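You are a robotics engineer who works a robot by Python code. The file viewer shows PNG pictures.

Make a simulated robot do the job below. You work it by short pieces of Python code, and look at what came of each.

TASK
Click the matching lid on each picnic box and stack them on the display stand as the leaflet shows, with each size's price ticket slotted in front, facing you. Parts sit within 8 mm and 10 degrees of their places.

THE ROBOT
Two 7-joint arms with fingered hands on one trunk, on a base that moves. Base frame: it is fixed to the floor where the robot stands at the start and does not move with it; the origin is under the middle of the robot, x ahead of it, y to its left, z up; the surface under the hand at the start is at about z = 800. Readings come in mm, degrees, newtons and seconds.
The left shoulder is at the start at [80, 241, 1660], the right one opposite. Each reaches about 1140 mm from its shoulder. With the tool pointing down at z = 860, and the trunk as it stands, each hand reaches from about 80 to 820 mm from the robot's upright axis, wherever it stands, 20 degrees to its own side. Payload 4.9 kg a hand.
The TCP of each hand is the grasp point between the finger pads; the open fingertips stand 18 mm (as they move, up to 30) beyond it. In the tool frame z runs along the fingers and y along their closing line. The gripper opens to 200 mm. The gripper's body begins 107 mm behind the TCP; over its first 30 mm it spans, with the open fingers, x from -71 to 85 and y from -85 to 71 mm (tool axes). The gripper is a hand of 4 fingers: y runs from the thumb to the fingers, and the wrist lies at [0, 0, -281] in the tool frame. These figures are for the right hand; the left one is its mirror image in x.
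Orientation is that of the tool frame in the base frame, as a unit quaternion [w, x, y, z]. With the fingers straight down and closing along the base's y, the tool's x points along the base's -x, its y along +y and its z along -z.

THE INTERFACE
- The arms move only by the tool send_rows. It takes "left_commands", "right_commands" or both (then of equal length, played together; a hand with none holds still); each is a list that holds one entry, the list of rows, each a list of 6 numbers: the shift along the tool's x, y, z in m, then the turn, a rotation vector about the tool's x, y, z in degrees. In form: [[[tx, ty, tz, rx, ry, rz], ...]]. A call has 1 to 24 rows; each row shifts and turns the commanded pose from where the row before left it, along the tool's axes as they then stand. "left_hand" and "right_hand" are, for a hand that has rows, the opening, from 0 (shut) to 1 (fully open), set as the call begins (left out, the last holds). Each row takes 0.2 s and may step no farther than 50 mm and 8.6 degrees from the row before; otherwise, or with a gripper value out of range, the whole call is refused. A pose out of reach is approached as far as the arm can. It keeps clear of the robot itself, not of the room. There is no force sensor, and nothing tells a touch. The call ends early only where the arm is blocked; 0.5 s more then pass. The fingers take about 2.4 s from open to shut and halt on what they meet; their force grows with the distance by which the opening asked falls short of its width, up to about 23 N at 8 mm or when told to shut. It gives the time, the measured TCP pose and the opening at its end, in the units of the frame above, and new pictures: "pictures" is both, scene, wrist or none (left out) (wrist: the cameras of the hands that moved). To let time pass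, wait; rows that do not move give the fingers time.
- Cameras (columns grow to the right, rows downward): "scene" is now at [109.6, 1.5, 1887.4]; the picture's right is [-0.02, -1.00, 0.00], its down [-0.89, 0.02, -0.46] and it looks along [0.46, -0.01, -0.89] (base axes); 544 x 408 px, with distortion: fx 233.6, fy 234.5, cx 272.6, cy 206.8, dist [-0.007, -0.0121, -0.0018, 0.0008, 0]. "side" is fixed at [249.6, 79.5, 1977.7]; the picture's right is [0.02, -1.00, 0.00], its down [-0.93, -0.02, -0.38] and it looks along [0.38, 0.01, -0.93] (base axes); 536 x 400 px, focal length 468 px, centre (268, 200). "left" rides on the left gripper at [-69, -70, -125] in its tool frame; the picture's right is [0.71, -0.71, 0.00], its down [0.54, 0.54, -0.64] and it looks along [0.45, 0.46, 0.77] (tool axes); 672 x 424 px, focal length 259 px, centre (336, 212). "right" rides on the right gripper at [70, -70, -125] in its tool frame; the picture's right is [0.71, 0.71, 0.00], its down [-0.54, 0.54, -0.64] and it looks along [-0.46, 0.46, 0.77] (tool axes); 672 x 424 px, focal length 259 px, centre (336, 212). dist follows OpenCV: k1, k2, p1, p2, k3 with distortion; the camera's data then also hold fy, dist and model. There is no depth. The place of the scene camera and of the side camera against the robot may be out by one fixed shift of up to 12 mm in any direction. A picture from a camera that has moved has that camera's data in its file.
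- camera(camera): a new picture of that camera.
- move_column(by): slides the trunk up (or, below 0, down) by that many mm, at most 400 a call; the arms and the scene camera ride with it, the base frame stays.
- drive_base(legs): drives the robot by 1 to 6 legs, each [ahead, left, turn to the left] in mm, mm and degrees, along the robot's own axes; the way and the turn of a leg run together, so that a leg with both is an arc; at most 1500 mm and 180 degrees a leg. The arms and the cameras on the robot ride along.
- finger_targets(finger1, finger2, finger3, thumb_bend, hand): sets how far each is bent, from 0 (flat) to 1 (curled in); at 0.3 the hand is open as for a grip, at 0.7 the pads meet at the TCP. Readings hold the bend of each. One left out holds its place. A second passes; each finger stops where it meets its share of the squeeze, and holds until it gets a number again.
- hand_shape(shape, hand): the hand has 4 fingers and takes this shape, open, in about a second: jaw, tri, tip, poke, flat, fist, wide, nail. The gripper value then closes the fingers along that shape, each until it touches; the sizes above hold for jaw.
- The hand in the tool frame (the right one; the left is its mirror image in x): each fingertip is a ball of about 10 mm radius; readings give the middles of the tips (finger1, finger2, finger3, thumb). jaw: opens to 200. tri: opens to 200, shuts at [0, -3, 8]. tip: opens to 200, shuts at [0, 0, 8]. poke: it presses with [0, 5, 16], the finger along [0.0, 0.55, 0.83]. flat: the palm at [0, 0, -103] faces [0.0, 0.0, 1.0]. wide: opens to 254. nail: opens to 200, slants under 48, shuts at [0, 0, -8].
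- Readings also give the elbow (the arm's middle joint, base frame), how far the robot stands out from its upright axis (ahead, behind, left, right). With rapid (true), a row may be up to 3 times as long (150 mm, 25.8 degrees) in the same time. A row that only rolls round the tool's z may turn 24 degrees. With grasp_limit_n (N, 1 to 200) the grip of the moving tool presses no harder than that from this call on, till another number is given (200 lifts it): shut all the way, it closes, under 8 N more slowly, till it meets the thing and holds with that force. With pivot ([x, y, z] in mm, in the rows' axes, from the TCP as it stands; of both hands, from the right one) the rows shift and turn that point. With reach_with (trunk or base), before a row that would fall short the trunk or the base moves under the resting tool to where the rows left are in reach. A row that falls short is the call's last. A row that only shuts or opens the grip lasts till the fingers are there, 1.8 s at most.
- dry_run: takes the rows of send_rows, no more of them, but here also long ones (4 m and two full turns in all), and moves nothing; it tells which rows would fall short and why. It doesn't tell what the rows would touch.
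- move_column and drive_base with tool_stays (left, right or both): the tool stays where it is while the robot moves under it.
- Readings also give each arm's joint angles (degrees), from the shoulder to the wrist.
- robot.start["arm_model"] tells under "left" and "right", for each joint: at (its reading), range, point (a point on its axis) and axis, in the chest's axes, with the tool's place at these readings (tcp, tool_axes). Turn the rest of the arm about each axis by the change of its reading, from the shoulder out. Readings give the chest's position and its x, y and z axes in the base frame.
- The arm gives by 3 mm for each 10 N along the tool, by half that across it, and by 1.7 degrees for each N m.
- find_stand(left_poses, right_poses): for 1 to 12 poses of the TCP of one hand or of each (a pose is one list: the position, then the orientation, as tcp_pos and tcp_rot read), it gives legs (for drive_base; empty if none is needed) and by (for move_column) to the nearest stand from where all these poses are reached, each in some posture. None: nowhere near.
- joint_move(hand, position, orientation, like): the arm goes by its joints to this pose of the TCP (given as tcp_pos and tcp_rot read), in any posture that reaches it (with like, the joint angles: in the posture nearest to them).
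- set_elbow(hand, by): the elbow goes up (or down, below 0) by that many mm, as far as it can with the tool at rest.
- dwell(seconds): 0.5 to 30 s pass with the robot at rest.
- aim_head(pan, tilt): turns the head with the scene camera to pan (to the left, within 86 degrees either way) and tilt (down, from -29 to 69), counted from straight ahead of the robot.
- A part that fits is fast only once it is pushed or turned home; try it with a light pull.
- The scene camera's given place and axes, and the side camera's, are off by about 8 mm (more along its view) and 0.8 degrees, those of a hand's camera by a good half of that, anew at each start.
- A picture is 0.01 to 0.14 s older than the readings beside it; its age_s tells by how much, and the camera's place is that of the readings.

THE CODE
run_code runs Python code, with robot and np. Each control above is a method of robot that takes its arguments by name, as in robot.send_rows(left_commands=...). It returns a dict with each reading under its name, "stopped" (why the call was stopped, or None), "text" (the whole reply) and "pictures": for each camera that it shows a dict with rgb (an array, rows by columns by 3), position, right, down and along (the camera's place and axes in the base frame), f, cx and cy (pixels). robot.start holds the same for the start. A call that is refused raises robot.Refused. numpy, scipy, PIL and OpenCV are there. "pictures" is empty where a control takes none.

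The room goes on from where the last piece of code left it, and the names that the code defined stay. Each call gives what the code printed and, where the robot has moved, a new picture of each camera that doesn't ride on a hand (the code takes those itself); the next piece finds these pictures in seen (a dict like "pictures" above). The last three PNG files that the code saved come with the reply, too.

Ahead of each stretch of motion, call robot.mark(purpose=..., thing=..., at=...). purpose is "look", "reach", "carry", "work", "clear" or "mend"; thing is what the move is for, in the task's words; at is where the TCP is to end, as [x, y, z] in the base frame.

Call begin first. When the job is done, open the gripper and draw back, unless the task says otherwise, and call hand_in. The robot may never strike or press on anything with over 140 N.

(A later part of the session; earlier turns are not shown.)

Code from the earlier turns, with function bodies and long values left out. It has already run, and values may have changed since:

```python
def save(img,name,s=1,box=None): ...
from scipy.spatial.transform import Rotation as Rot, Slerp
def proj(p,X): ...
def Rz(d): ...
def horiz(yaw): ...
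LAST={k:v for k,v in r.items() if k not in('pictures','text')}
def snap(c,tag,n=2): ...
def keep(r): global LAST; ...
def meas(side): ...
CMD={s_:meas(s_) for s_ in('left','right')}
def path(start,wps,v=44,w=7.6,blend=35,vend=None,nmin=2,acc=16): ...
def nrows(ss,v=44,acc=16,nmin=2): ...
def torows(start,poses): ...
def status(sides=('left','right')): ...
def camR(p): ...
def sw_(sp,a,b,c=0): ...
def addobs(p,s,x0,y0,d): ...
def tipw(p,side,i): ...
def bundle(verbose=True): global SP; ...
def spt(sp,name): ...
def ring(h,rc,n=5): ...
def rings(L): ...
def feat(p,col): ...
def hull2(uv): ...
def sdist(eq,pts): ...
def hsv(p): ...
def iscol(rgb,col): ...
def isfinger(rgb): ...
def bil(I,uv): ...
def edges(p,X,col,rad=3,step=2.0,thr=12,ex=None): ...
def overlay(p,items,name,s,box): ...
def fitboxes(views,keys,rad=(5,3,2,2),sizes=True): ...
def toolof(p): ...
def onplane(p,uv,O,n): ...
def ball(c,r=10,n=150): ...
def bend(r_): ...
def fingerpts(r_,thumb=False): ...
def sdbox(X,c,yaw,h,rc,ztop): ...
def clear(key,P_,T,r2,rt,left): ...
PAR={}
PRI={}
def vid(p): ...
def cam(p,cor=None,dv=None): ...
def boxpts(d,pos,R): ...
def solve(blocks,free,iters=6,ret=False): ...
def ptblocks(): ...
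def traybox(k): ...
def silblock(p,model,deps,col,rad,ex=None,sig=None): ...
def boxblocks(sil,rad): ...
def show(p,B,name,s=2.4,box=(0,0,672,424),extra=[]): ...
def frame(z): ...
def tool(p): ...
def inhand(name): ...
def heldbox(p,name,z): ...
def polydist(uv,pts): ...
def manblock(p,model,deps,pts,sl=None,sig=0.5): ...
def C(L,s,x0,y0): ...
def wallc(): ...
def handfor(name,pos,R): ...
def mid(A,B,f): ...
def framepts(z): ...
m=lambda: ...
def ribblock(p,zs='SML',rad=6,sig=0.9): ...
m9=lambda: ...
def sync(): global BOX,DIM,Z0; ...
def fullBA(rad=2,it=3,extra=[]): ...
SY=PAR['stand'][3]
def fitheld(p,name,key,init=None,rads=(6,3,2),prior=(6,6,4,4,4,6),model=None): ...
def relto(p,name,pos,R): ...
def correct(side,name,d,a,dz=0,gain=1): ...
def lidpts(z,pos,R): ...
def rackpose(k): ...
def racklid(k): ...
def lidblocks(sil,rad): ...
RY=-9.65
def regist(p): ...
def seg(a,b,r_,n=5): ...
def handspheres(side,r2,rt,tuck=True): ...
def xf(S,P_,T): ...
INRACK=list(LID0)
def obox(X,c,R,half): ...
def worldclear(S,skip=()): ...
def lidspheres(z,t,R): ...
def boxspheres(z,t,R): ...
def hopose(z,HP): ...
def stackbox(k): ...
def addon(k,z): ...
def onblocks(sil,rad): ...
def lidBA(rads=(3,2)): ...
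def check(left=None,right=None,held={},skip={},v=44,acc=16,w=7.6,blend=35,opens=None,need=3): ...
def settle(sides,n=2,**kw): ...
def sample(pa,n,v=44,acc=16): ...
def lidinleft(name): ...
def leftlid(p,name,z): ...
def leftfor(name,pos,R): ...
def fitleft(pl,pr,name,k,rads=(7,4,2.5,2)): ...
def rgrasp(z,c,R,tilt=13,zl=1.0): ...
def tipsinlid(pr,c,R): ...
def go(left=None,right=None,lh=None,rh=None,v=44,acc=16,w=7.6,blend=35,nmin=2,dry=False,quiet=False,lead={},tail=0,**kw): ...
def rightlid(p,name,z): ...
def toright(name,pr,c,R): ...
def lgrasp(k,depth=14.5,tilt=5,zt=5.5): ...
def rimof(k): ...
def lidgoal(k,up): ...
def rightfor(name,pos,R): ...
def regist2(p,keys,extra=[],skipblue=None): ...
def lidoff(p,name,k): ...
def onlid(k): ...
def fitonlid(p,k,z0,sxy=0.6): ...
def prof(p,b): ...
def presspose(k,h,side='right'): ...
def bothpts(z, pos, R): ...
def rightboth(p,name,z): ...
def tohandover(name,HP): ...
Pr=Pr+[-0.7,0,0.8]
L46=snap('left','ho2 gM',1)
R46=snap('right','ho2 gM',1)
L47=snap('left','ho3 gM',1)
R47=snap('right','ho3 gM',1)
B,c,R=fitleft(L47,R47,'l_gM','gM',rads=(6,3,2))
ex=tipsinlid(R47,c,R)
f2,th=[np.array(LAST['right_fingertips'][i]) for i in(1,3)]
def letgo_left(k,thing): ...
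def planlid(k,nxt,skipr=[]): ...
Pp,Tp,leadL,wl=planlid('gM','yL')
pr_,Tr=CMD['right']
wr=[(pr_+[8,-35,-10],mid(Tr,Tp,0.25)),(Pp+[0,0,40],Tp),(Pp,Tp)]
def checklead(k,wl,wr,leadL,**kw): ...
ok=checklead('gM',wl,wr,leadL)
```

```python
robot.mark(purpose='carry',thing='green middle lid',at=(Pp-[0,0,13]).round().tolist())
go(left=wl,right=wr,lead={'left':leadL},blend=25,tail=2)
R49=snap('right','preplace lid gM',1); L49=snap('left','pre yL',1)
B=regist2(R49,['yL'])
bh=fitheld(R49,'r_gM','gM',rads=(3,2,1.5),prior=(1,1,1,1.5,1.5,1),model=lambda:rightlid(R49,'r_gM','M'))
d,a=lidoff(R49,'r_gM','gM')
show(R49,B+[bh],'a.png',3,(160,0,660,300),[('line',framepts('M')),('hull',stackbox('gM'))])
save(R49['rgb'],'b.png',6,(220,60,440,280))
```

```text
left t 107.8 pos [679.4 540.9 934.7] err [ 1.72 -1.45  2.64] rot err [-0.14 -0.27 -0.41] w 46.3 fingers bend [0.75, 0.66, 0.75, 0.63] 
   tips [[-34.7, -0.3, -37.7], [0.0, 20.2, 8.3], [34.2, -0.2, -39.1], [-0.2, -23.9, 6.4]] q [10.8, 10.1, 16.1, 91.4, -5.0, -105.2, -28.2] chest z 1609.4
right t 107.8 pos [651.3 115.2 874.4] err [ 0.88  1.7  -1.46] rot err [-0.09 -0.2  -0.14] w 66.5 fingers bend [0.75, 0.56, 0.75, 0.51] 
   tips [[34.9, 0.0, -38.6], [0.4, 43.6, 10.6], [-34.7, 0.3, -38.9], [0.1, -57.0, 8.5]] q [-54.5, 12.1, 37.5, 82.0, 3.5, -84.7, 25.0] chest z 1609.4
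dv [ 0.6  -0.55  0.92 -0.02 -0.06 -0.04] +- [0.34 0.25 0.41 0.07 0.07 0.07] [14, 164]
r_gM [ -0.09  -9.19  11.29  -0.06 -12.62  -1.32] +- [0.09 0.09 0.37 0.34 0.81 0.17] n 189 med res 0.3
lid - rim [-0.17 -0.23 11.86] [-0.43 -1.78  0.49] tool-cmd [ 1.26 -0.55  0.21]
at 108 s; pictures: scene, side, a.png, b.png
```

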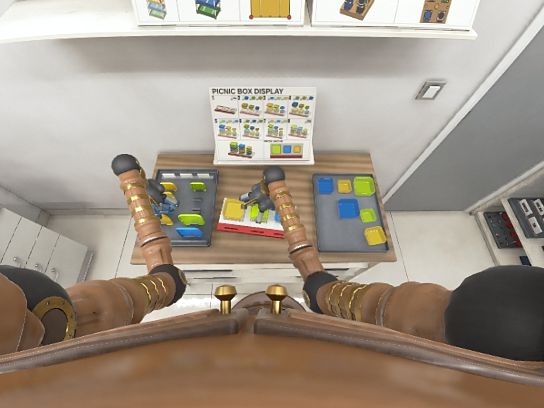

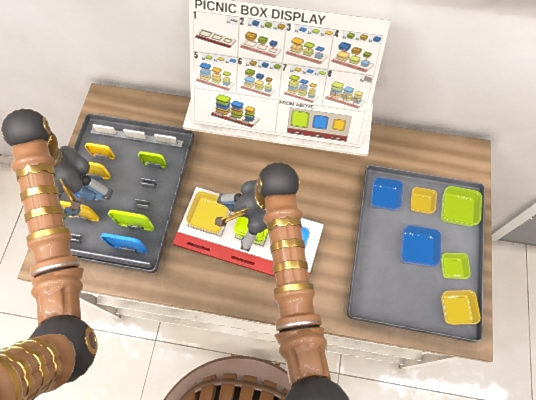

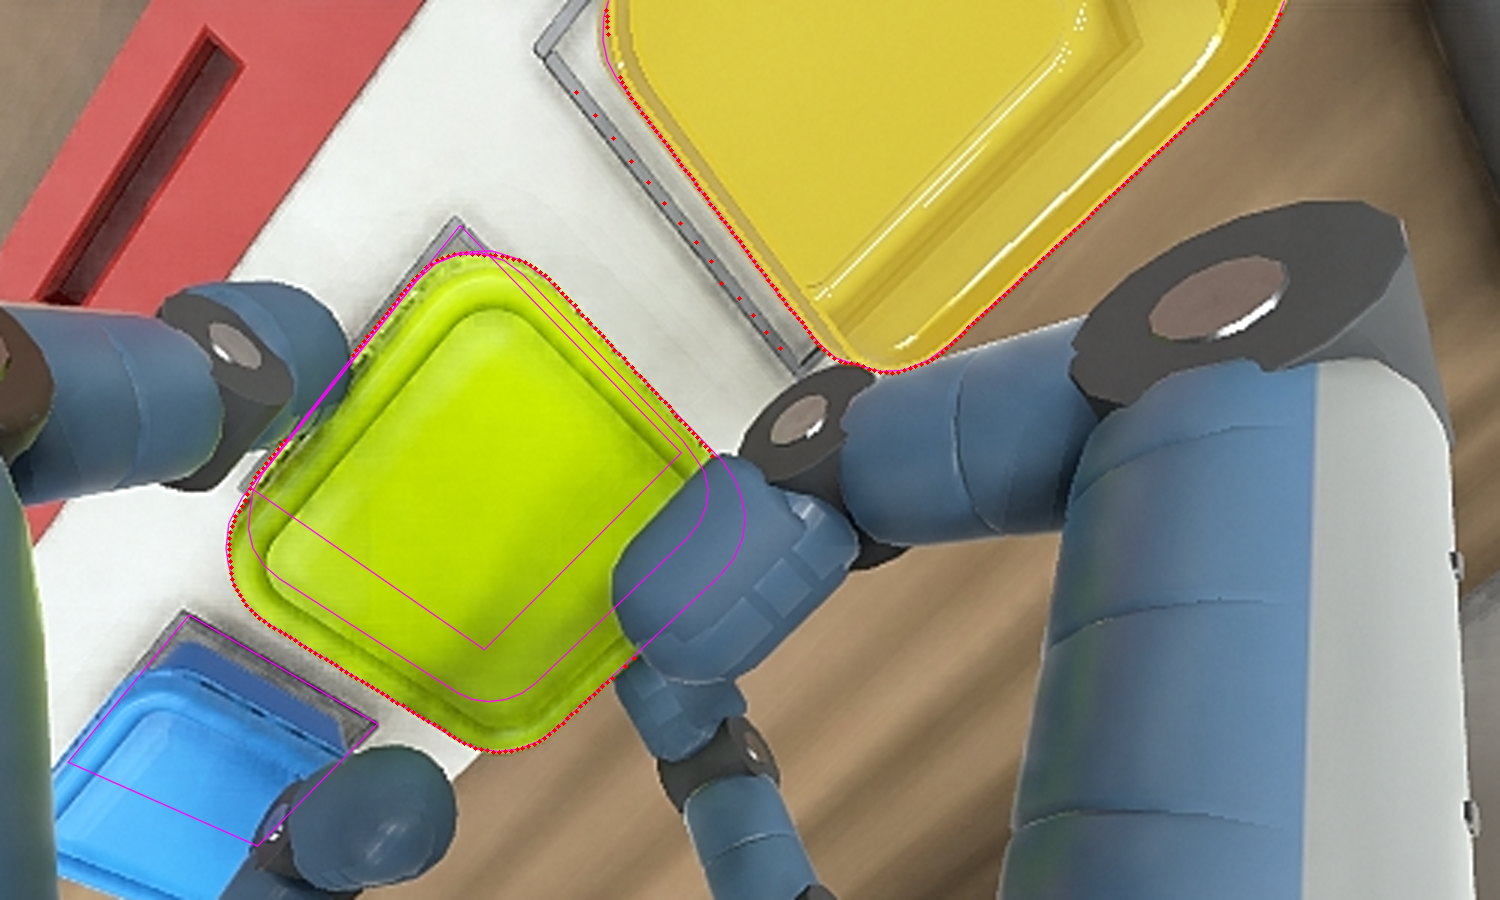

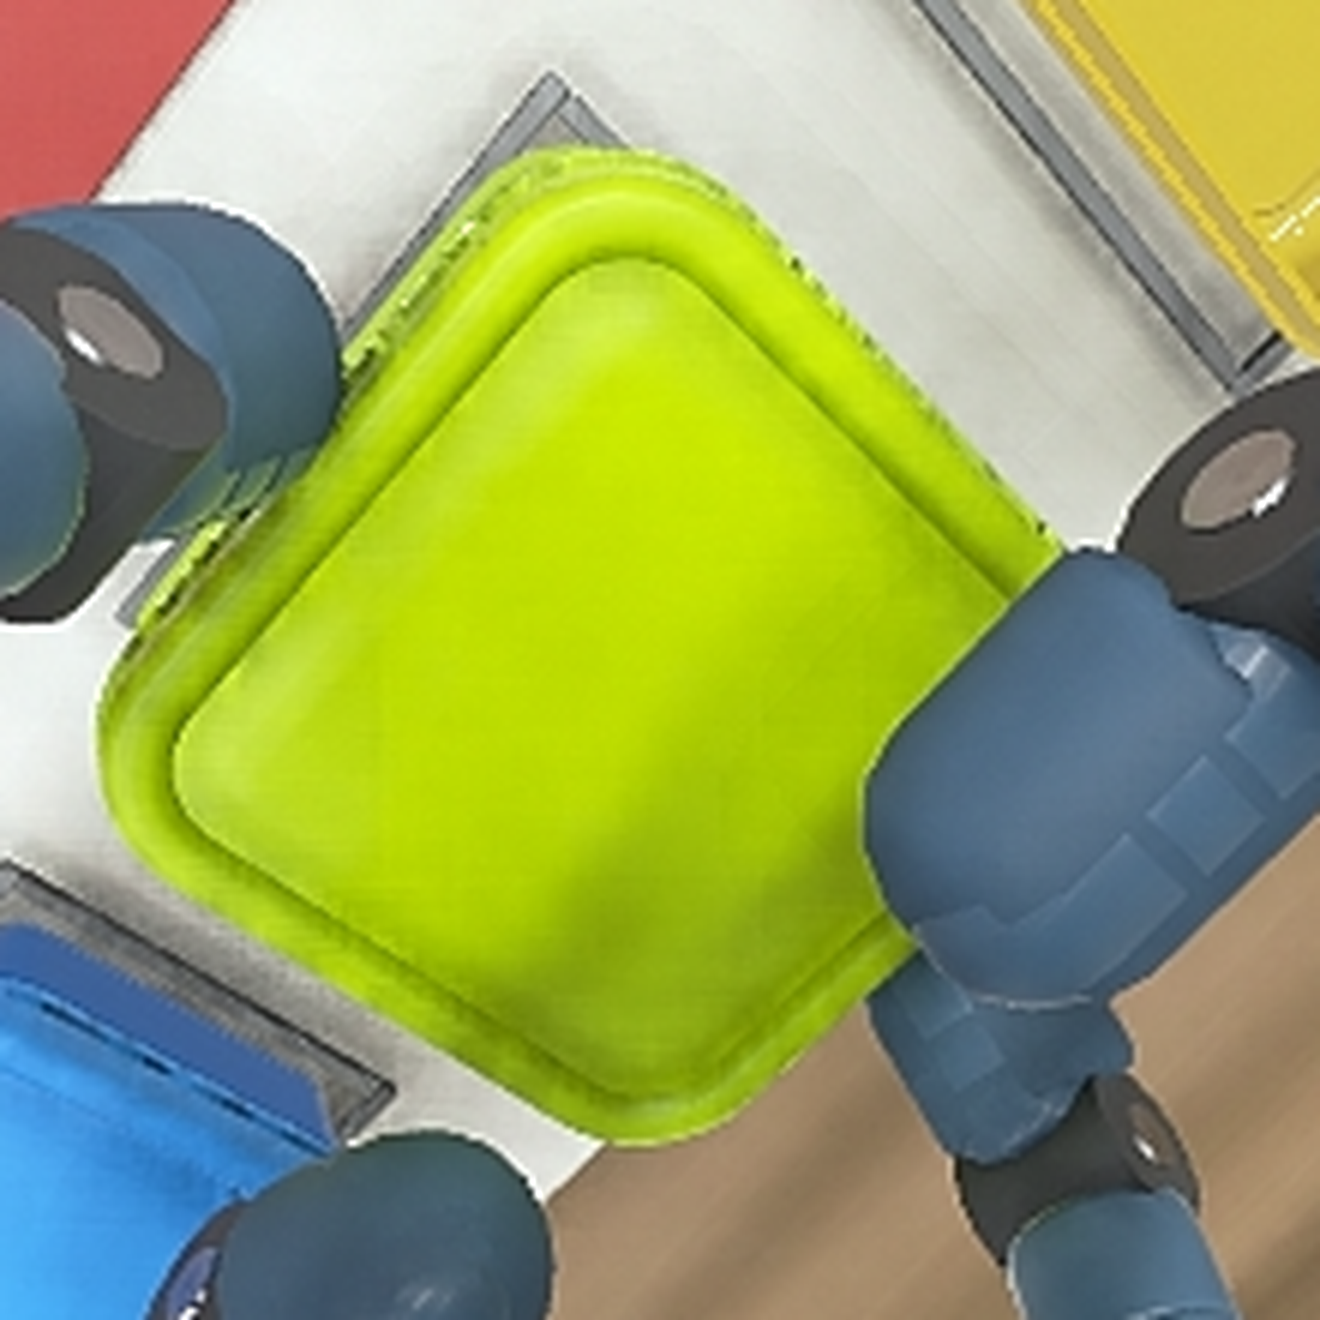

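```python
def refitlid(p,k,x0,keys):
    name='r_'+k; PAR[name]=np.array(x0,float); PRI[name]=(PAR[name].copy(),np.array([.6,.6,.6,1,1.5,.6]))
    eq=hull2(proj(cam(p),stackbox(k)))[1]; ex=lambda E:sdist(eq,E)<2.0
    for rad in(2.5,1.8):
        b=silblock(p,lambda:rightlid(p,name,k[1]),[name],k[0],rad,ex=ex); sd=solve([b],[name],6)
    print(name,PAR[name],'change',PAR[name]-x0,len(b[0].e),np.median(np.abs(b[0]())).round(2)); return b
bh=refitlid(R49,'gM',[0.25,-7.63,10.58,1.31,-12.74,-0.39],None); d,a=lidoff(R49,'r_gM','gM')
show(R49,[bh],'a.png',6,(220,60,440,280),[('hull',stackbox('gM'))])
def regleft(p,k):
    for rad in(3,2):
        B=lidblocks([(p,j) for j in INRACK],rad); sd=solve(B,[vid(p)],4)
    O,T=tool(p); c,R=rackpose(k); tips=[R.T@(O+T@np.array(LAST['left_fingertips'][i])-c) for i in(1,3)]
    print('dv',PAR[vid(p)],[(len(b[0].e),float(np.median(np.abs(b[0]())).round(2))) for b in B],'tool-cmd',O-CMD['left'][0],'tips in lid',tips); return B,O-CMD['left'][0]
B,e=regleft(L49,'yL'); show(L49,B,'b.png',2)
```

```text
r_gM [ -0.1   -8.34  10.99   1.43 -12.09  -0.5 ] change [-0.35 -0.71  0.41  0.12  0.65 -0.11] 144 0.22
lid - rim [ 0.6  -0.56 12.17] [ 0.56 -0.44 -0.16] tool-cmd [ 1.26 -0.55  0.21]
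dv [ 1.11 -0.72 -0.08 -0.02 -0.03  0.07] [(41, 0.24), (36, 0.2), (61, 0.42), (108, 0.22), (116, 0.01)] tool-cmd [ 4.42 -1.05  2.15] tips in lid [array([-68.46, -33.24,  30.  ]), array([-74.04, -33.17, -13.79])]
at 108 s; pictures: a.png, b.png
```

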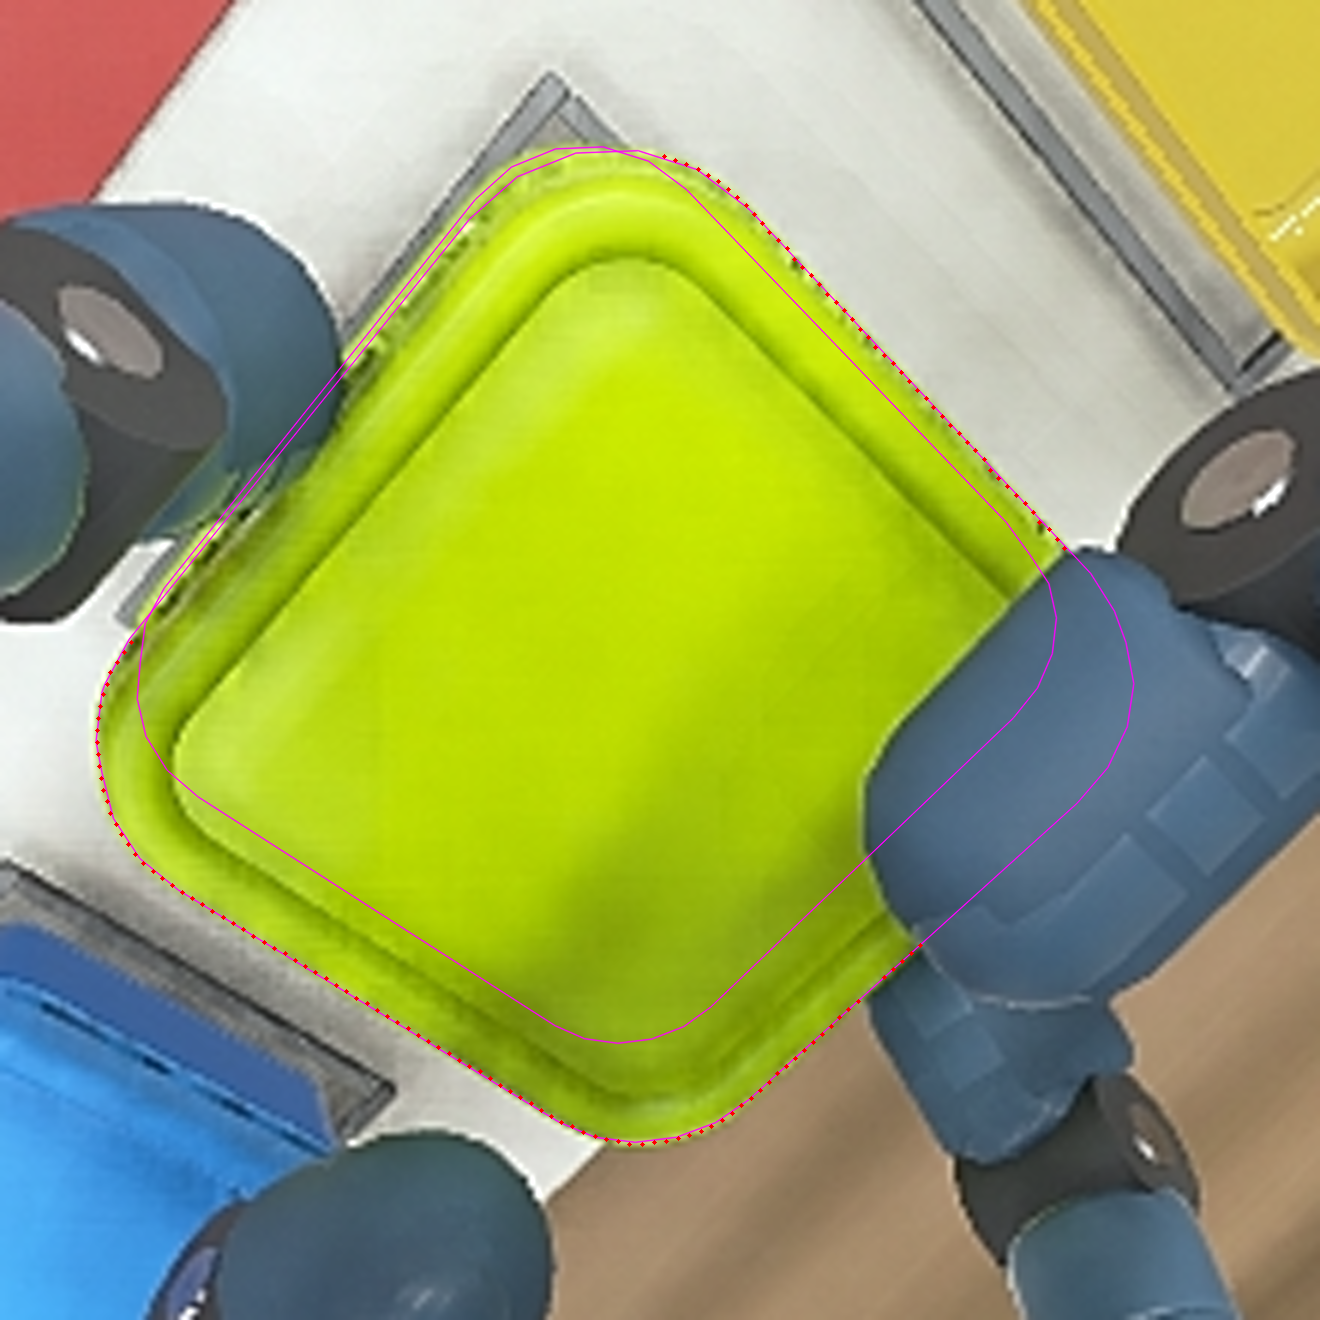

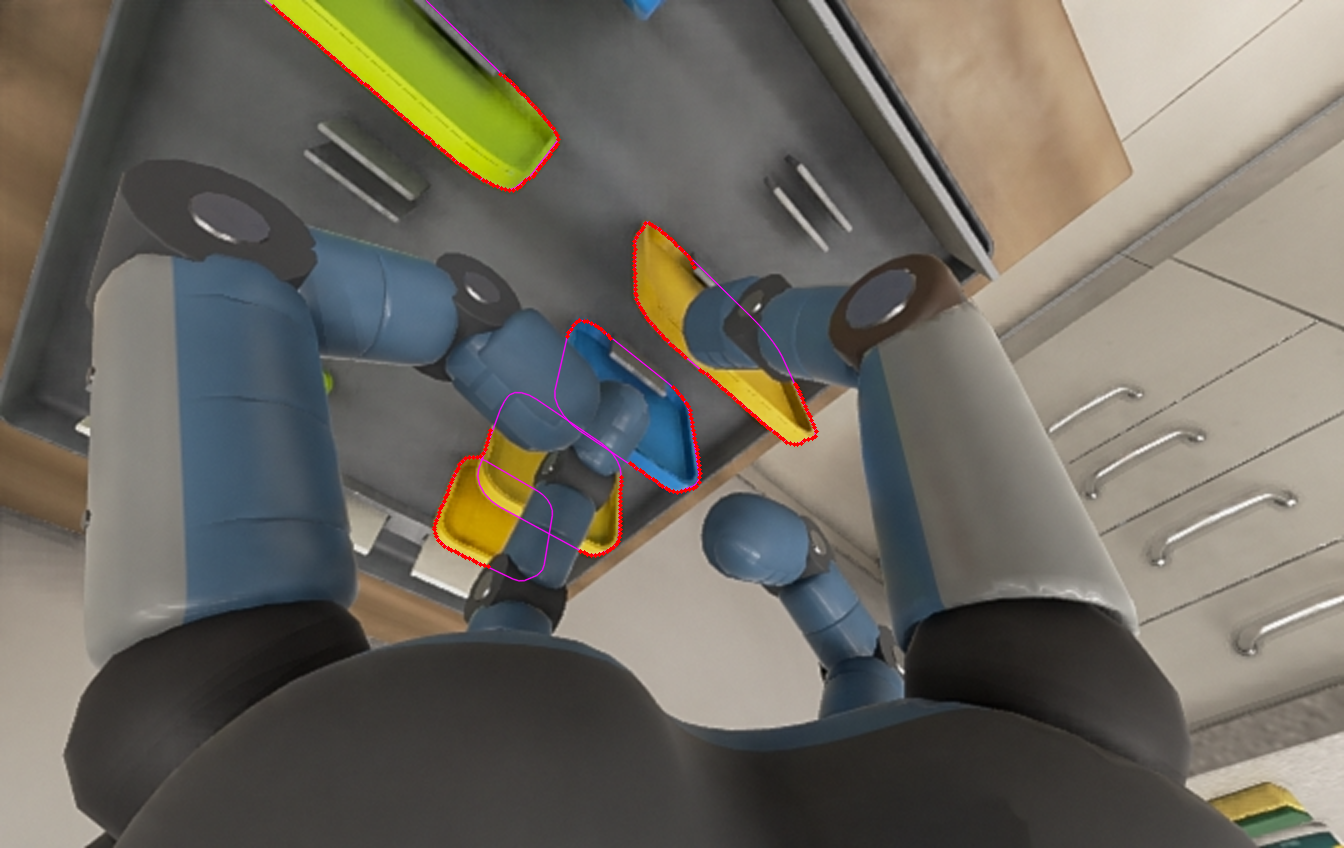

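```python
p0,T0=CMD['right']; Pg,Tg=lgrasp('yL'); Pg=Pg+Rz(RY)@[-2.8,0,0]+[0,0,-1]
print(check(left=[(Pg,Tg)],skip={'left':['lid_yL']}))
robot.mark(purpose='work',thing='green middle lid (press on)',at=(p0+[0,0,-17]).round().tolist())
go(left=[(Pg,Tg)],right=[(p0+[-0.3,0.3,-14],T0)],acc=8,v=14,tail=1)
R50=snap('right','seat gM',1); L50=snap('left','at yL',1)
B=regist2(R50,['yL']); b=fitonlid(R50,'gM',0); _=tipsinlid(R50,PAR['ol_gM'][:3],Rz(SY-90))
show(R50,B+[b],'a.png',4,(200,50,450,290)); save(L50['rgb'],'b.png',2)
```

```text
3 rows {'left': (5.8, 'lid_gL', 3), 'hands': (237.6, '((72), (57))', 2)}
True
left t 109.2 pos [677.4 540.7 896.7] err [ 2.48 -2.12  1.64] rot err [-0.11 -0.11 -0.18] w 46.3 fingers bend [0.75, 0.66, 0.75, 0.63] 
   tips [[-34.7, -0.3, -37.7], [0.0, 20.2, 8.3], [34.2, -0.2, -39.1], [-0.2, -23.9, 6.4]] q [10.9, 9.7, 16.1, 86.7, -5.0, -100.2, -27.6] chest z 1609.4
right t 109.2 pos [651.6 113.2 861.8] err [ 1.48 -0.6  -0.06] rot err [ 0.03  0.05 -0.27] w 65.0 fingers bend [0.75, 0.55, 0.75, 0.51] 
   tips [[34.9, 0.0, -38.6], [0.5, 44.7, 11.1], [-34.7, 0.3, -38.9], [-0.6, -55.4, 7.9]] q [-54.0, 12.4, 37.4, 79.9, 3.6, -83.1, 24.5] chest z 1609.4
dv [ 0.67 -1.32 -0.08 -0.03 -0.04 -0.09] +- [0.38 0.25 0.43 0.07 0.07 0.07] [16, 105]
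lid on box gM [ 1.11 -0.35  3.51  0.37  0.78  2.49] 187 0.41
lid in right [ 1.93 -8.6   6.44] [  1.27 -12.68  -0.83] tips in lid [array([ 1.27, 53.37, -3.77]), array([  1.36, -46.78,  -2.94])]
at 109 s; pictures: scene, side, a.png, b.png
```

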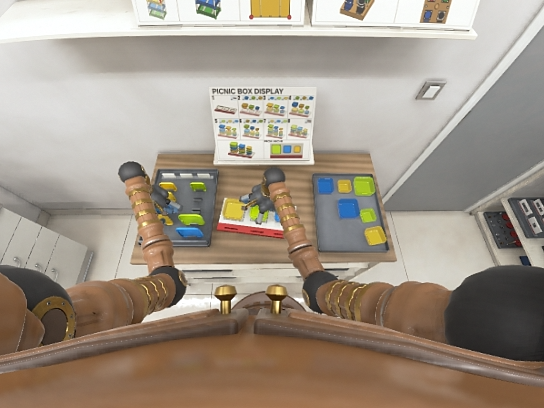

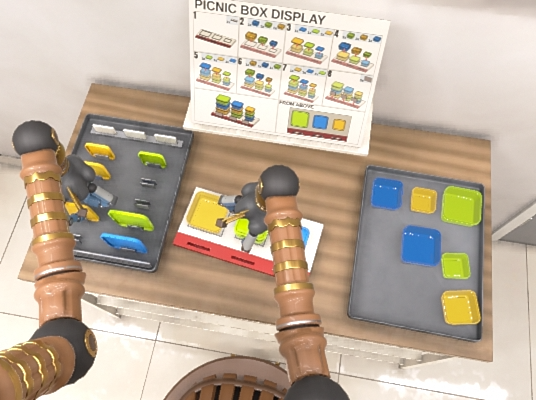

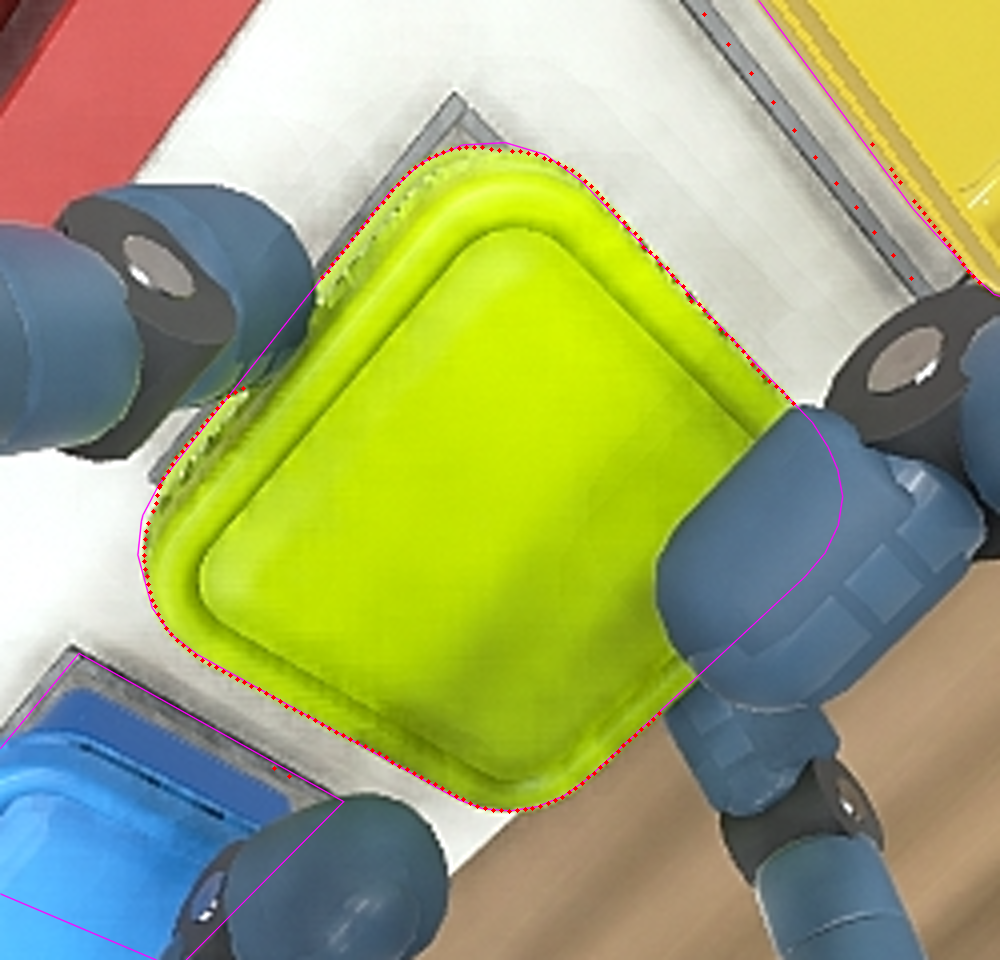

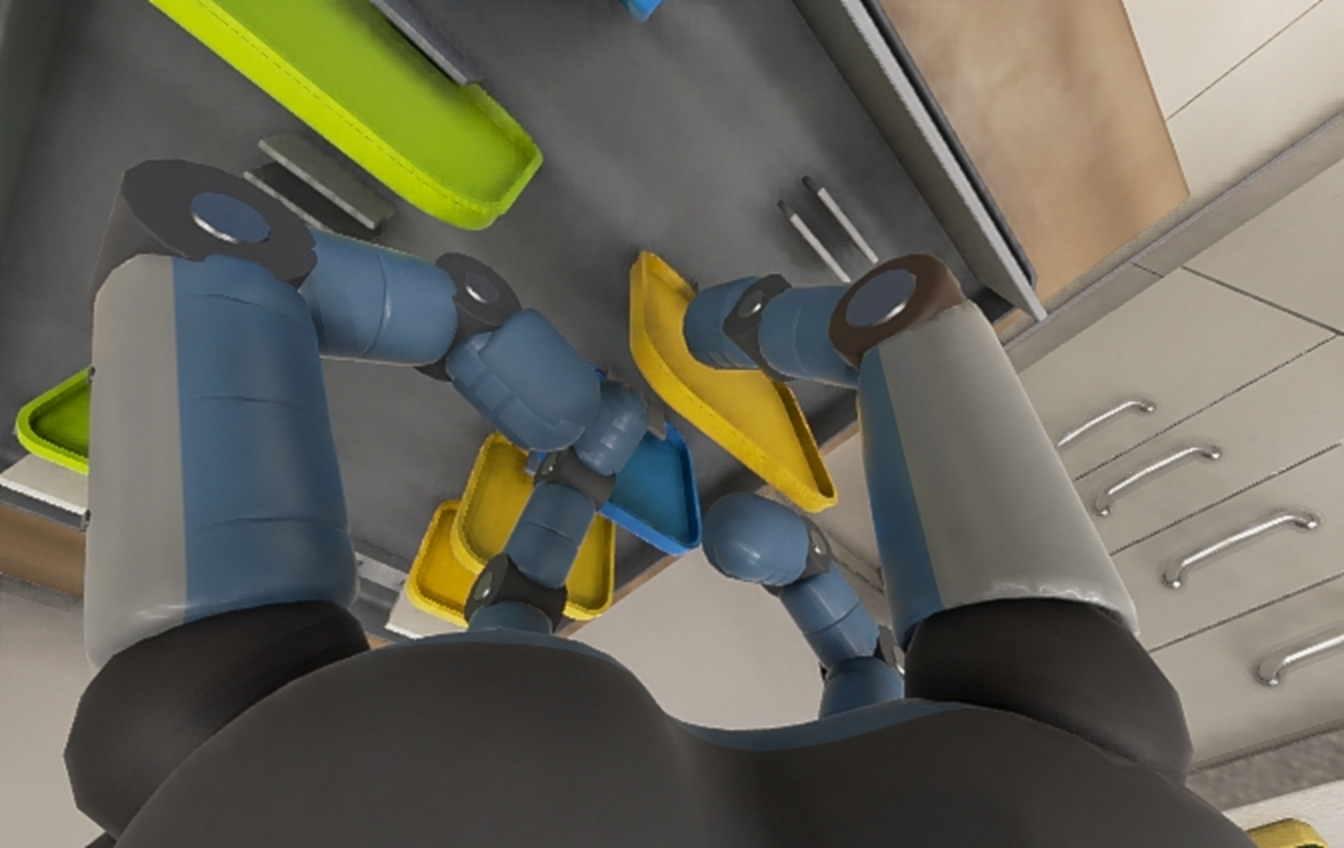

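```python
def fitonlid(p,k,z0,sxy=0.6,x0=None,near=True,st=2):
    c,yaw=rimof(k); PAR['ol_'+k]=np.r_[c+[0,0,z0],yaw,0,0] if x0 is None else np.array(x0,float); PRI['ol_'+k]=(PAR['ol_'+k].copy(),np.array([sxy,sxy,6,2,st,st]))
    eq=hull2(proj(cam(p),stackbox(k)))[1]; ex=None if near else (lambda E:sdist(eq,E)<1.5)
    for rad in(5,3,2):
        b=silblock(p,lambda:onlid(k),['ol_'+k],k[0],rad,ex=ex); sd=solve([b],['ol_'+k],6)
    print('lid on box',k,PAR['ol_'+k]-np.r_[c,yaw,0,0],'+-',sd['ol_'+k],len(b[0].e),np.median(np.abs(b[0]())).round(2)); return b
b=fitonlid(R50,'gM',4,sxy=3,near=False); _=tipsinlid(R50,PAR['ol_gM'][:3],Rz(SY-90))
show(R50,[b],'a.png',6,(220,60,440,280),[('hull',stackbox('gM')),('line',framepts('M'))])
save(R50['rgb'],'b.png',9,(230,75,380,200))
```

```text
lid on box gM [ 2.09 -0.61  3.36 -0.1   0.8   4.2 ] +- [0.18 0.13 0.43 0.26 0.92 0.49] 135 0.2
lid in right [ 1.94 -7.59  6.62] [  1.27 -12.68  -0.83] tips in lid [array([ 1.3 , 52.36, -3.61]), array([  1.39, -47.8 ,  -2.78])]
at 109 s; pictures: a.png, b.png
```

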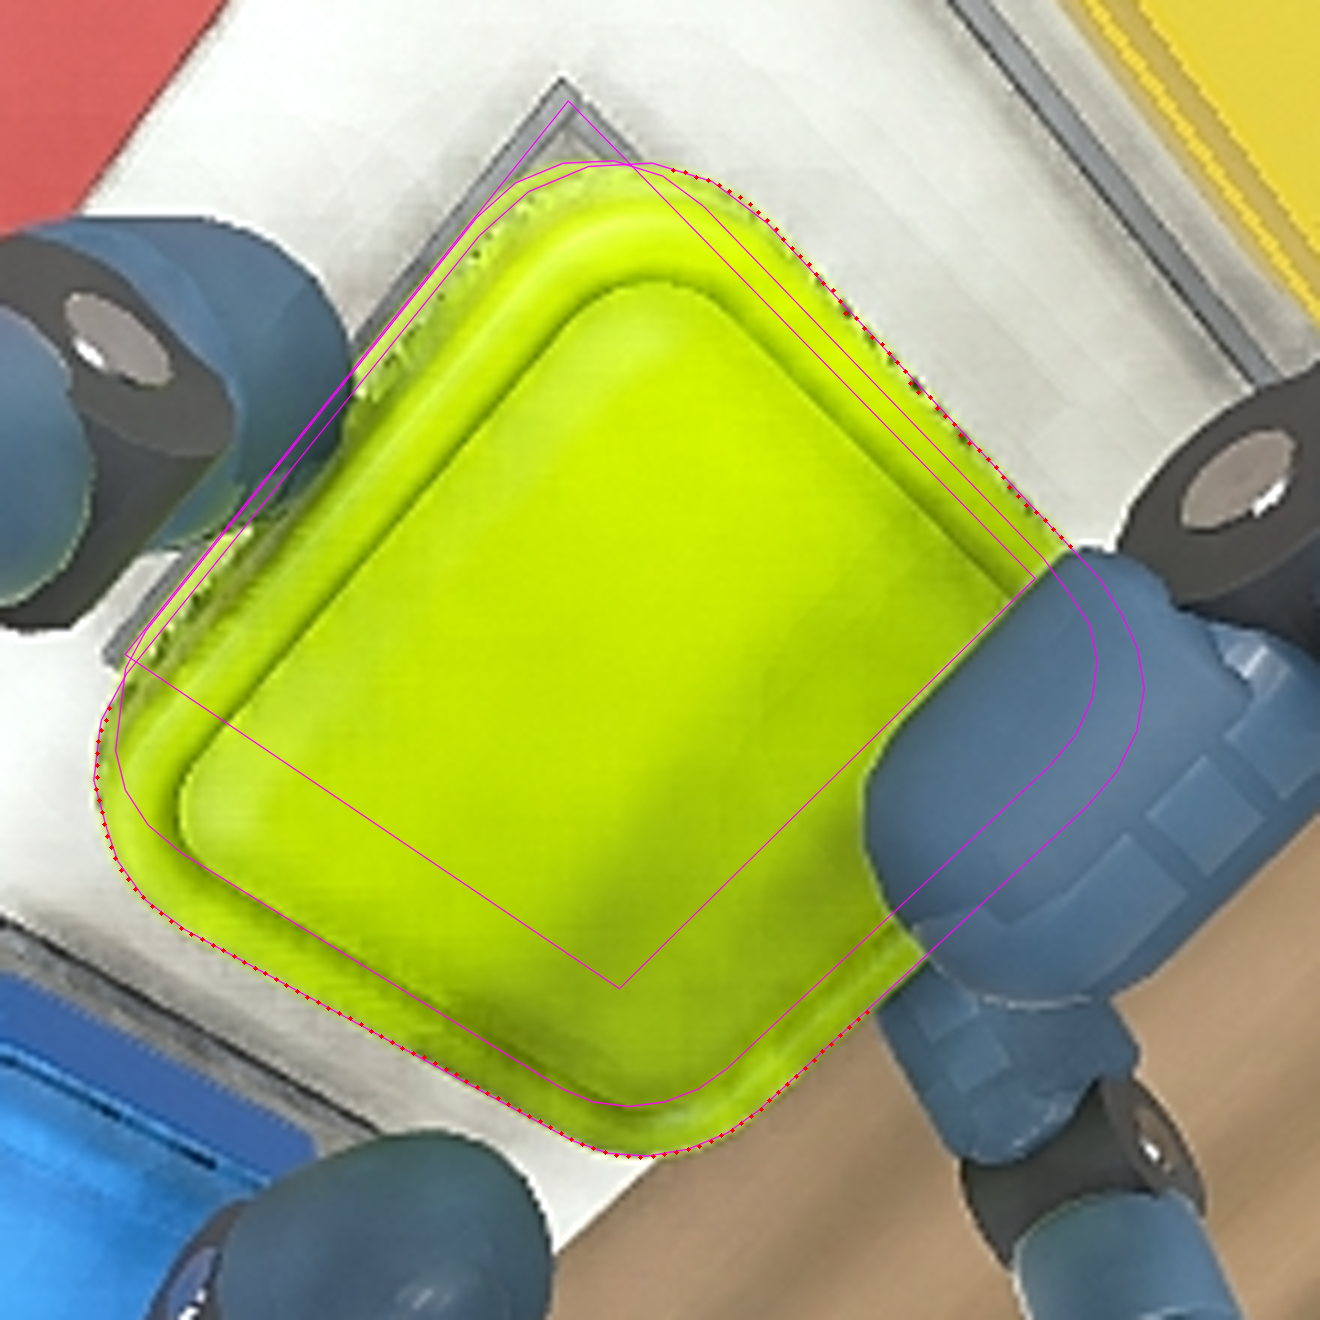

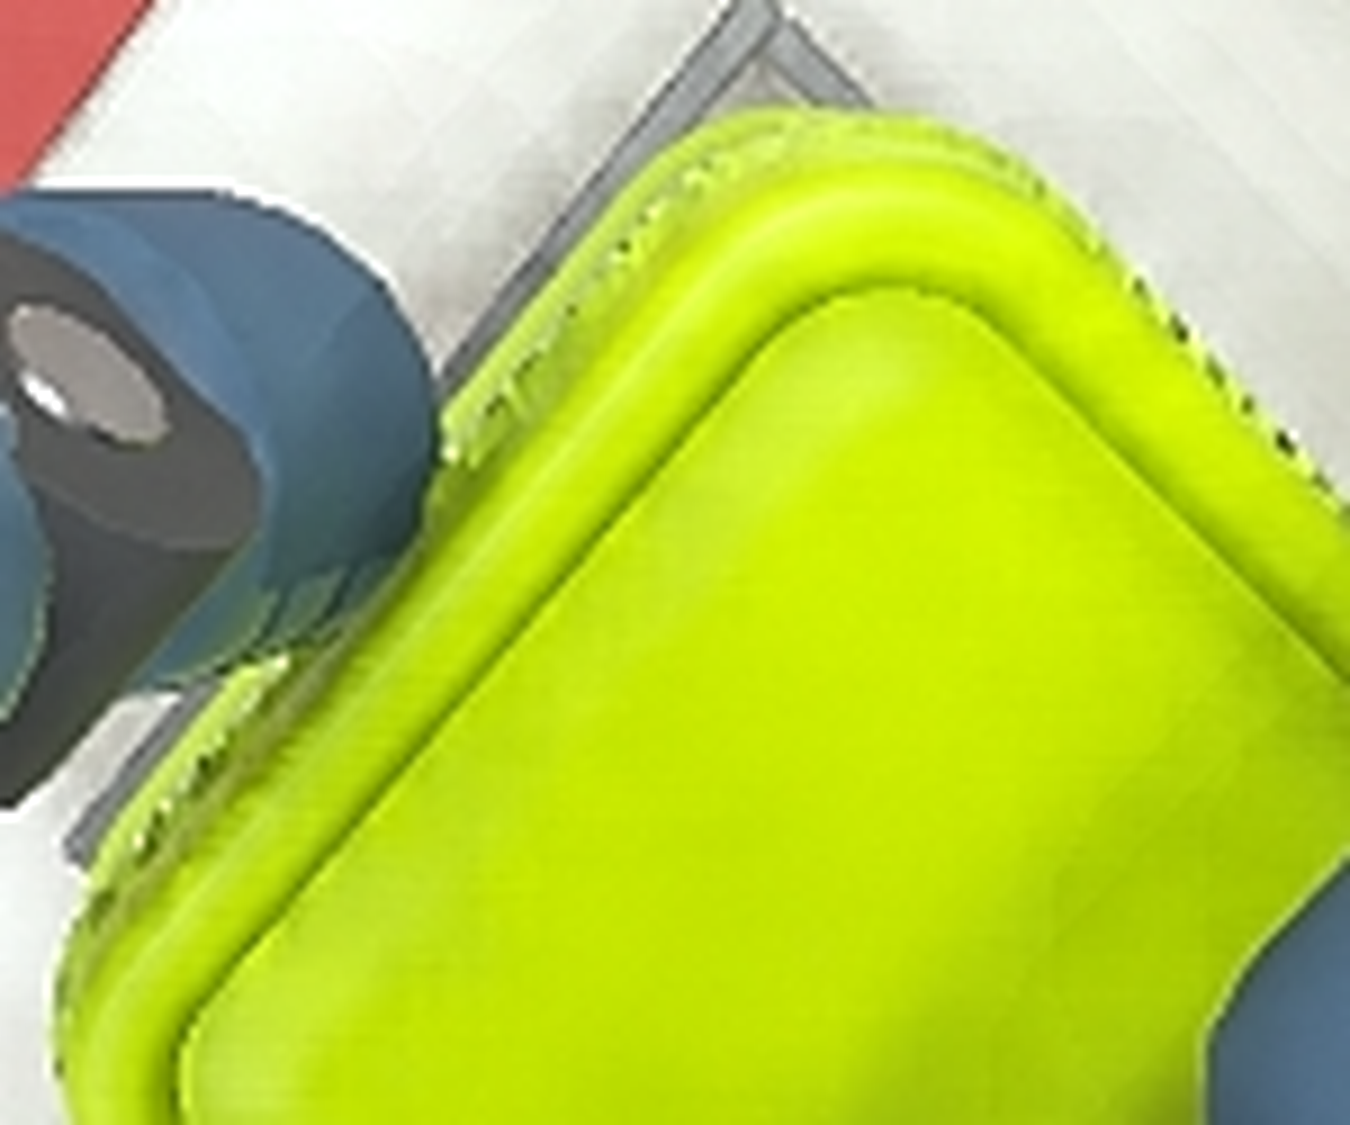

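```python
p0,T0=CMD['right']; print('tool-cmd',tool(R50)[0]-p0)
u=Rz(SY)@[-1,0,0]
robot.mark(purpose='mend',thing='green middle lid',at=(p0+2.6*u).round().tolist())
go(right=[(p0+[0,0,2.5]+1.3*u,T0),(p0+[0,0,2]+2.8*u,T0),(p0+[0,0,0]+2.8*u,T0)],blend=0,acc=1.5,v=2.2,tail=1)
R51=snap('right','seat2 gM',1)
B=regist2(R51,['yL']); b=fitonlid(R51,'gM',1,sxy=3,near=False); _=tipsinlid(R51,PAR['ol_gM'][:3],Rz(SY-90)); print('tool-cmd',tool(R51)[0]-CMD['right'][0])
show(R51,[b],'a.png',6,(220,60,440,280),[('hull',stackbox('gM')),('line',framepts('M'))])
```

```text
tool-cmd [ 2.17 -1.71  0.62]
right t 110.3 pos [647.8 116.9 860.2] err [ 0.36  2.27 -1.66] rot err [-0.02 -0.27 -0.31] w 65.5 fingers bend [0.75, 0.55, 0.75, 0.51] 
   tips [[34.9, 0.0, -38.6], [0.5, 44.7, 11.1], [-34.7, 0.3, -38.9], [0.1, -55.9, 7.7]] q [-54.5, 11.8, 37.2, 80.5, 3.7, -82.8, 25.2] chest z 1609.5
dv [-0.19 -1.59  0.55 -0.06 -0.02 -0.03] +- [0.37 0.24 0.42 0.07 0.07 0.07] [11, 136]
lid on box gM [-1.3   0.2   3.25 -0.5   0.81  3.87] +- [0.09 0.07 0.33 0.17 0.61 0.38] 189 0.21
lid in right [ 2.17 -6.72  7.13] [  1.71 -12.6   -0.67] tips in lid [array([ 1.54, 51.5 , -2.78]), array([  1.17, -49.16,  -2.4 ])]
tool-cmd [ 0.48 -1.74  1.  ]
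at 110 s; pictures: scene, side, a.png
```

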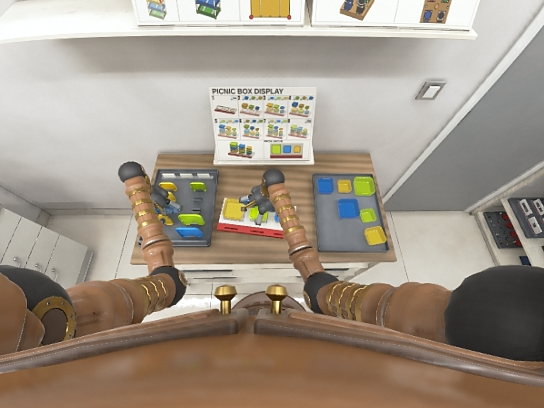

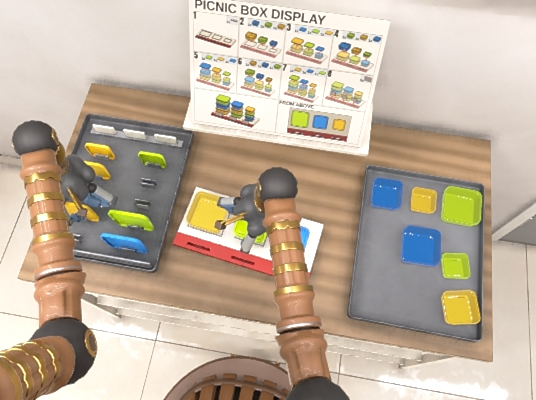

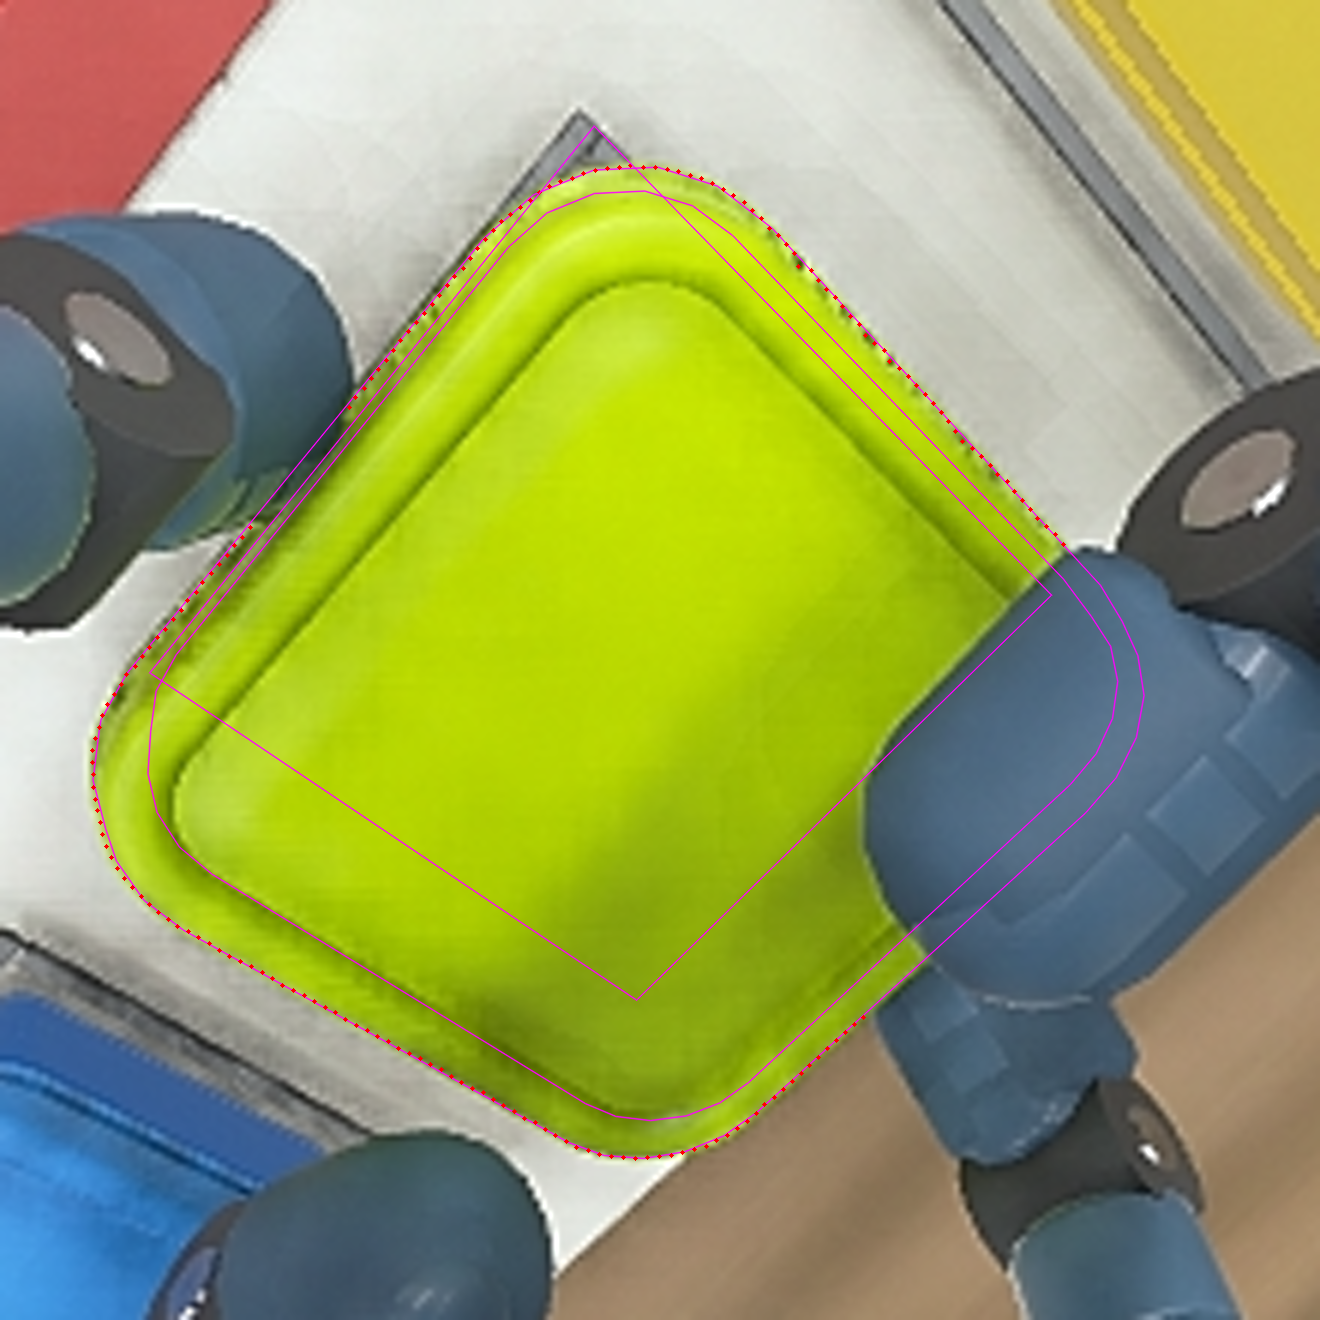

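```python
x=PAR['ol_gM']; Rl=Rot.from_rotvec(np.radians([x[4],x[5],0])).as_matrix()@Rz(x[3]-90)
toright('r_gM',R51,x[:3],Rl); d,a=lidoff(R51,'r_gM','gM')
Pq,Tq=correct('right','r_gM',d*[0.4,0.4,1],a*[1,1,0.5],dz=-2.8)
print(Pq-CMD['right'][0])
robot.mark(purpose='work',thing='green middle lid (press on)',at=Pq.round().tolist())
go(right=[(Pq,Tq)],acc=5,v=8,tail=1,nmin=3)
R52=snap('right','seat3 gM',1)
B=regist2(R52,['yL']); b=fitonlid(R52,'gM',0,sxy=3,near=False); _=tipsinlid(R52,PAR['ol_gM'][:3],Rz(SY-90)); print('tool-cmd',tool(R52)[0]-CMD['right'][0])
show(R52,[b],'a.png',6,(220,60,440,280),[('hull',stackbox('gM')),('line',framepts('M'))])
```

```text
lid - rim [-1.3   0.2   3.25] [ 0.8   3.88 -0.5 ] tool-cmd [ 0.48 -1.74  1.  ]
[ 0.08  0.04 -5.64]
right t 111.2 pos [648.3 115.3 857.4] err [0.78 0.64 1.18] rot err [-0.17  0.14  0.01] w 65.0 fingers bend [0.75, 0.56, 0.75, 0.51] 
   tips [[34.9, 0.0, -38.6], [0.4, 43.4, 10.3], [-34.7, 0.3, -38.9], [-0.6, -54.8, 7.3]] q [-55.8, 9.6, 36.4, 82.1, 3.6, -79.2, 26.1] chest z 1609.5
dv [ 0.22 -1.1   0.23 -0.03 -0.02 -0.06] +- [0.39 0.26 0.41 0.07 0.07 0.07] [14, 86]
lid on box gM [-0.01  0.85 -0.13  0.28  0.07  0.74] +- [0.1  0.07 0.31 0.17 0.59 0.36] 194 0.22
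lid in right [ 2.46 -7.45  4.4 ] [  5.22 -12.96   0.14] tips in lid [array([ 1.09, 51.2 , -1.59]), array([  1.96, -46.85,  -7.79])]
tool-cmd [ 2.34 -0.97  0.97]
at 111 s; pictures: scene, side, a.png
```

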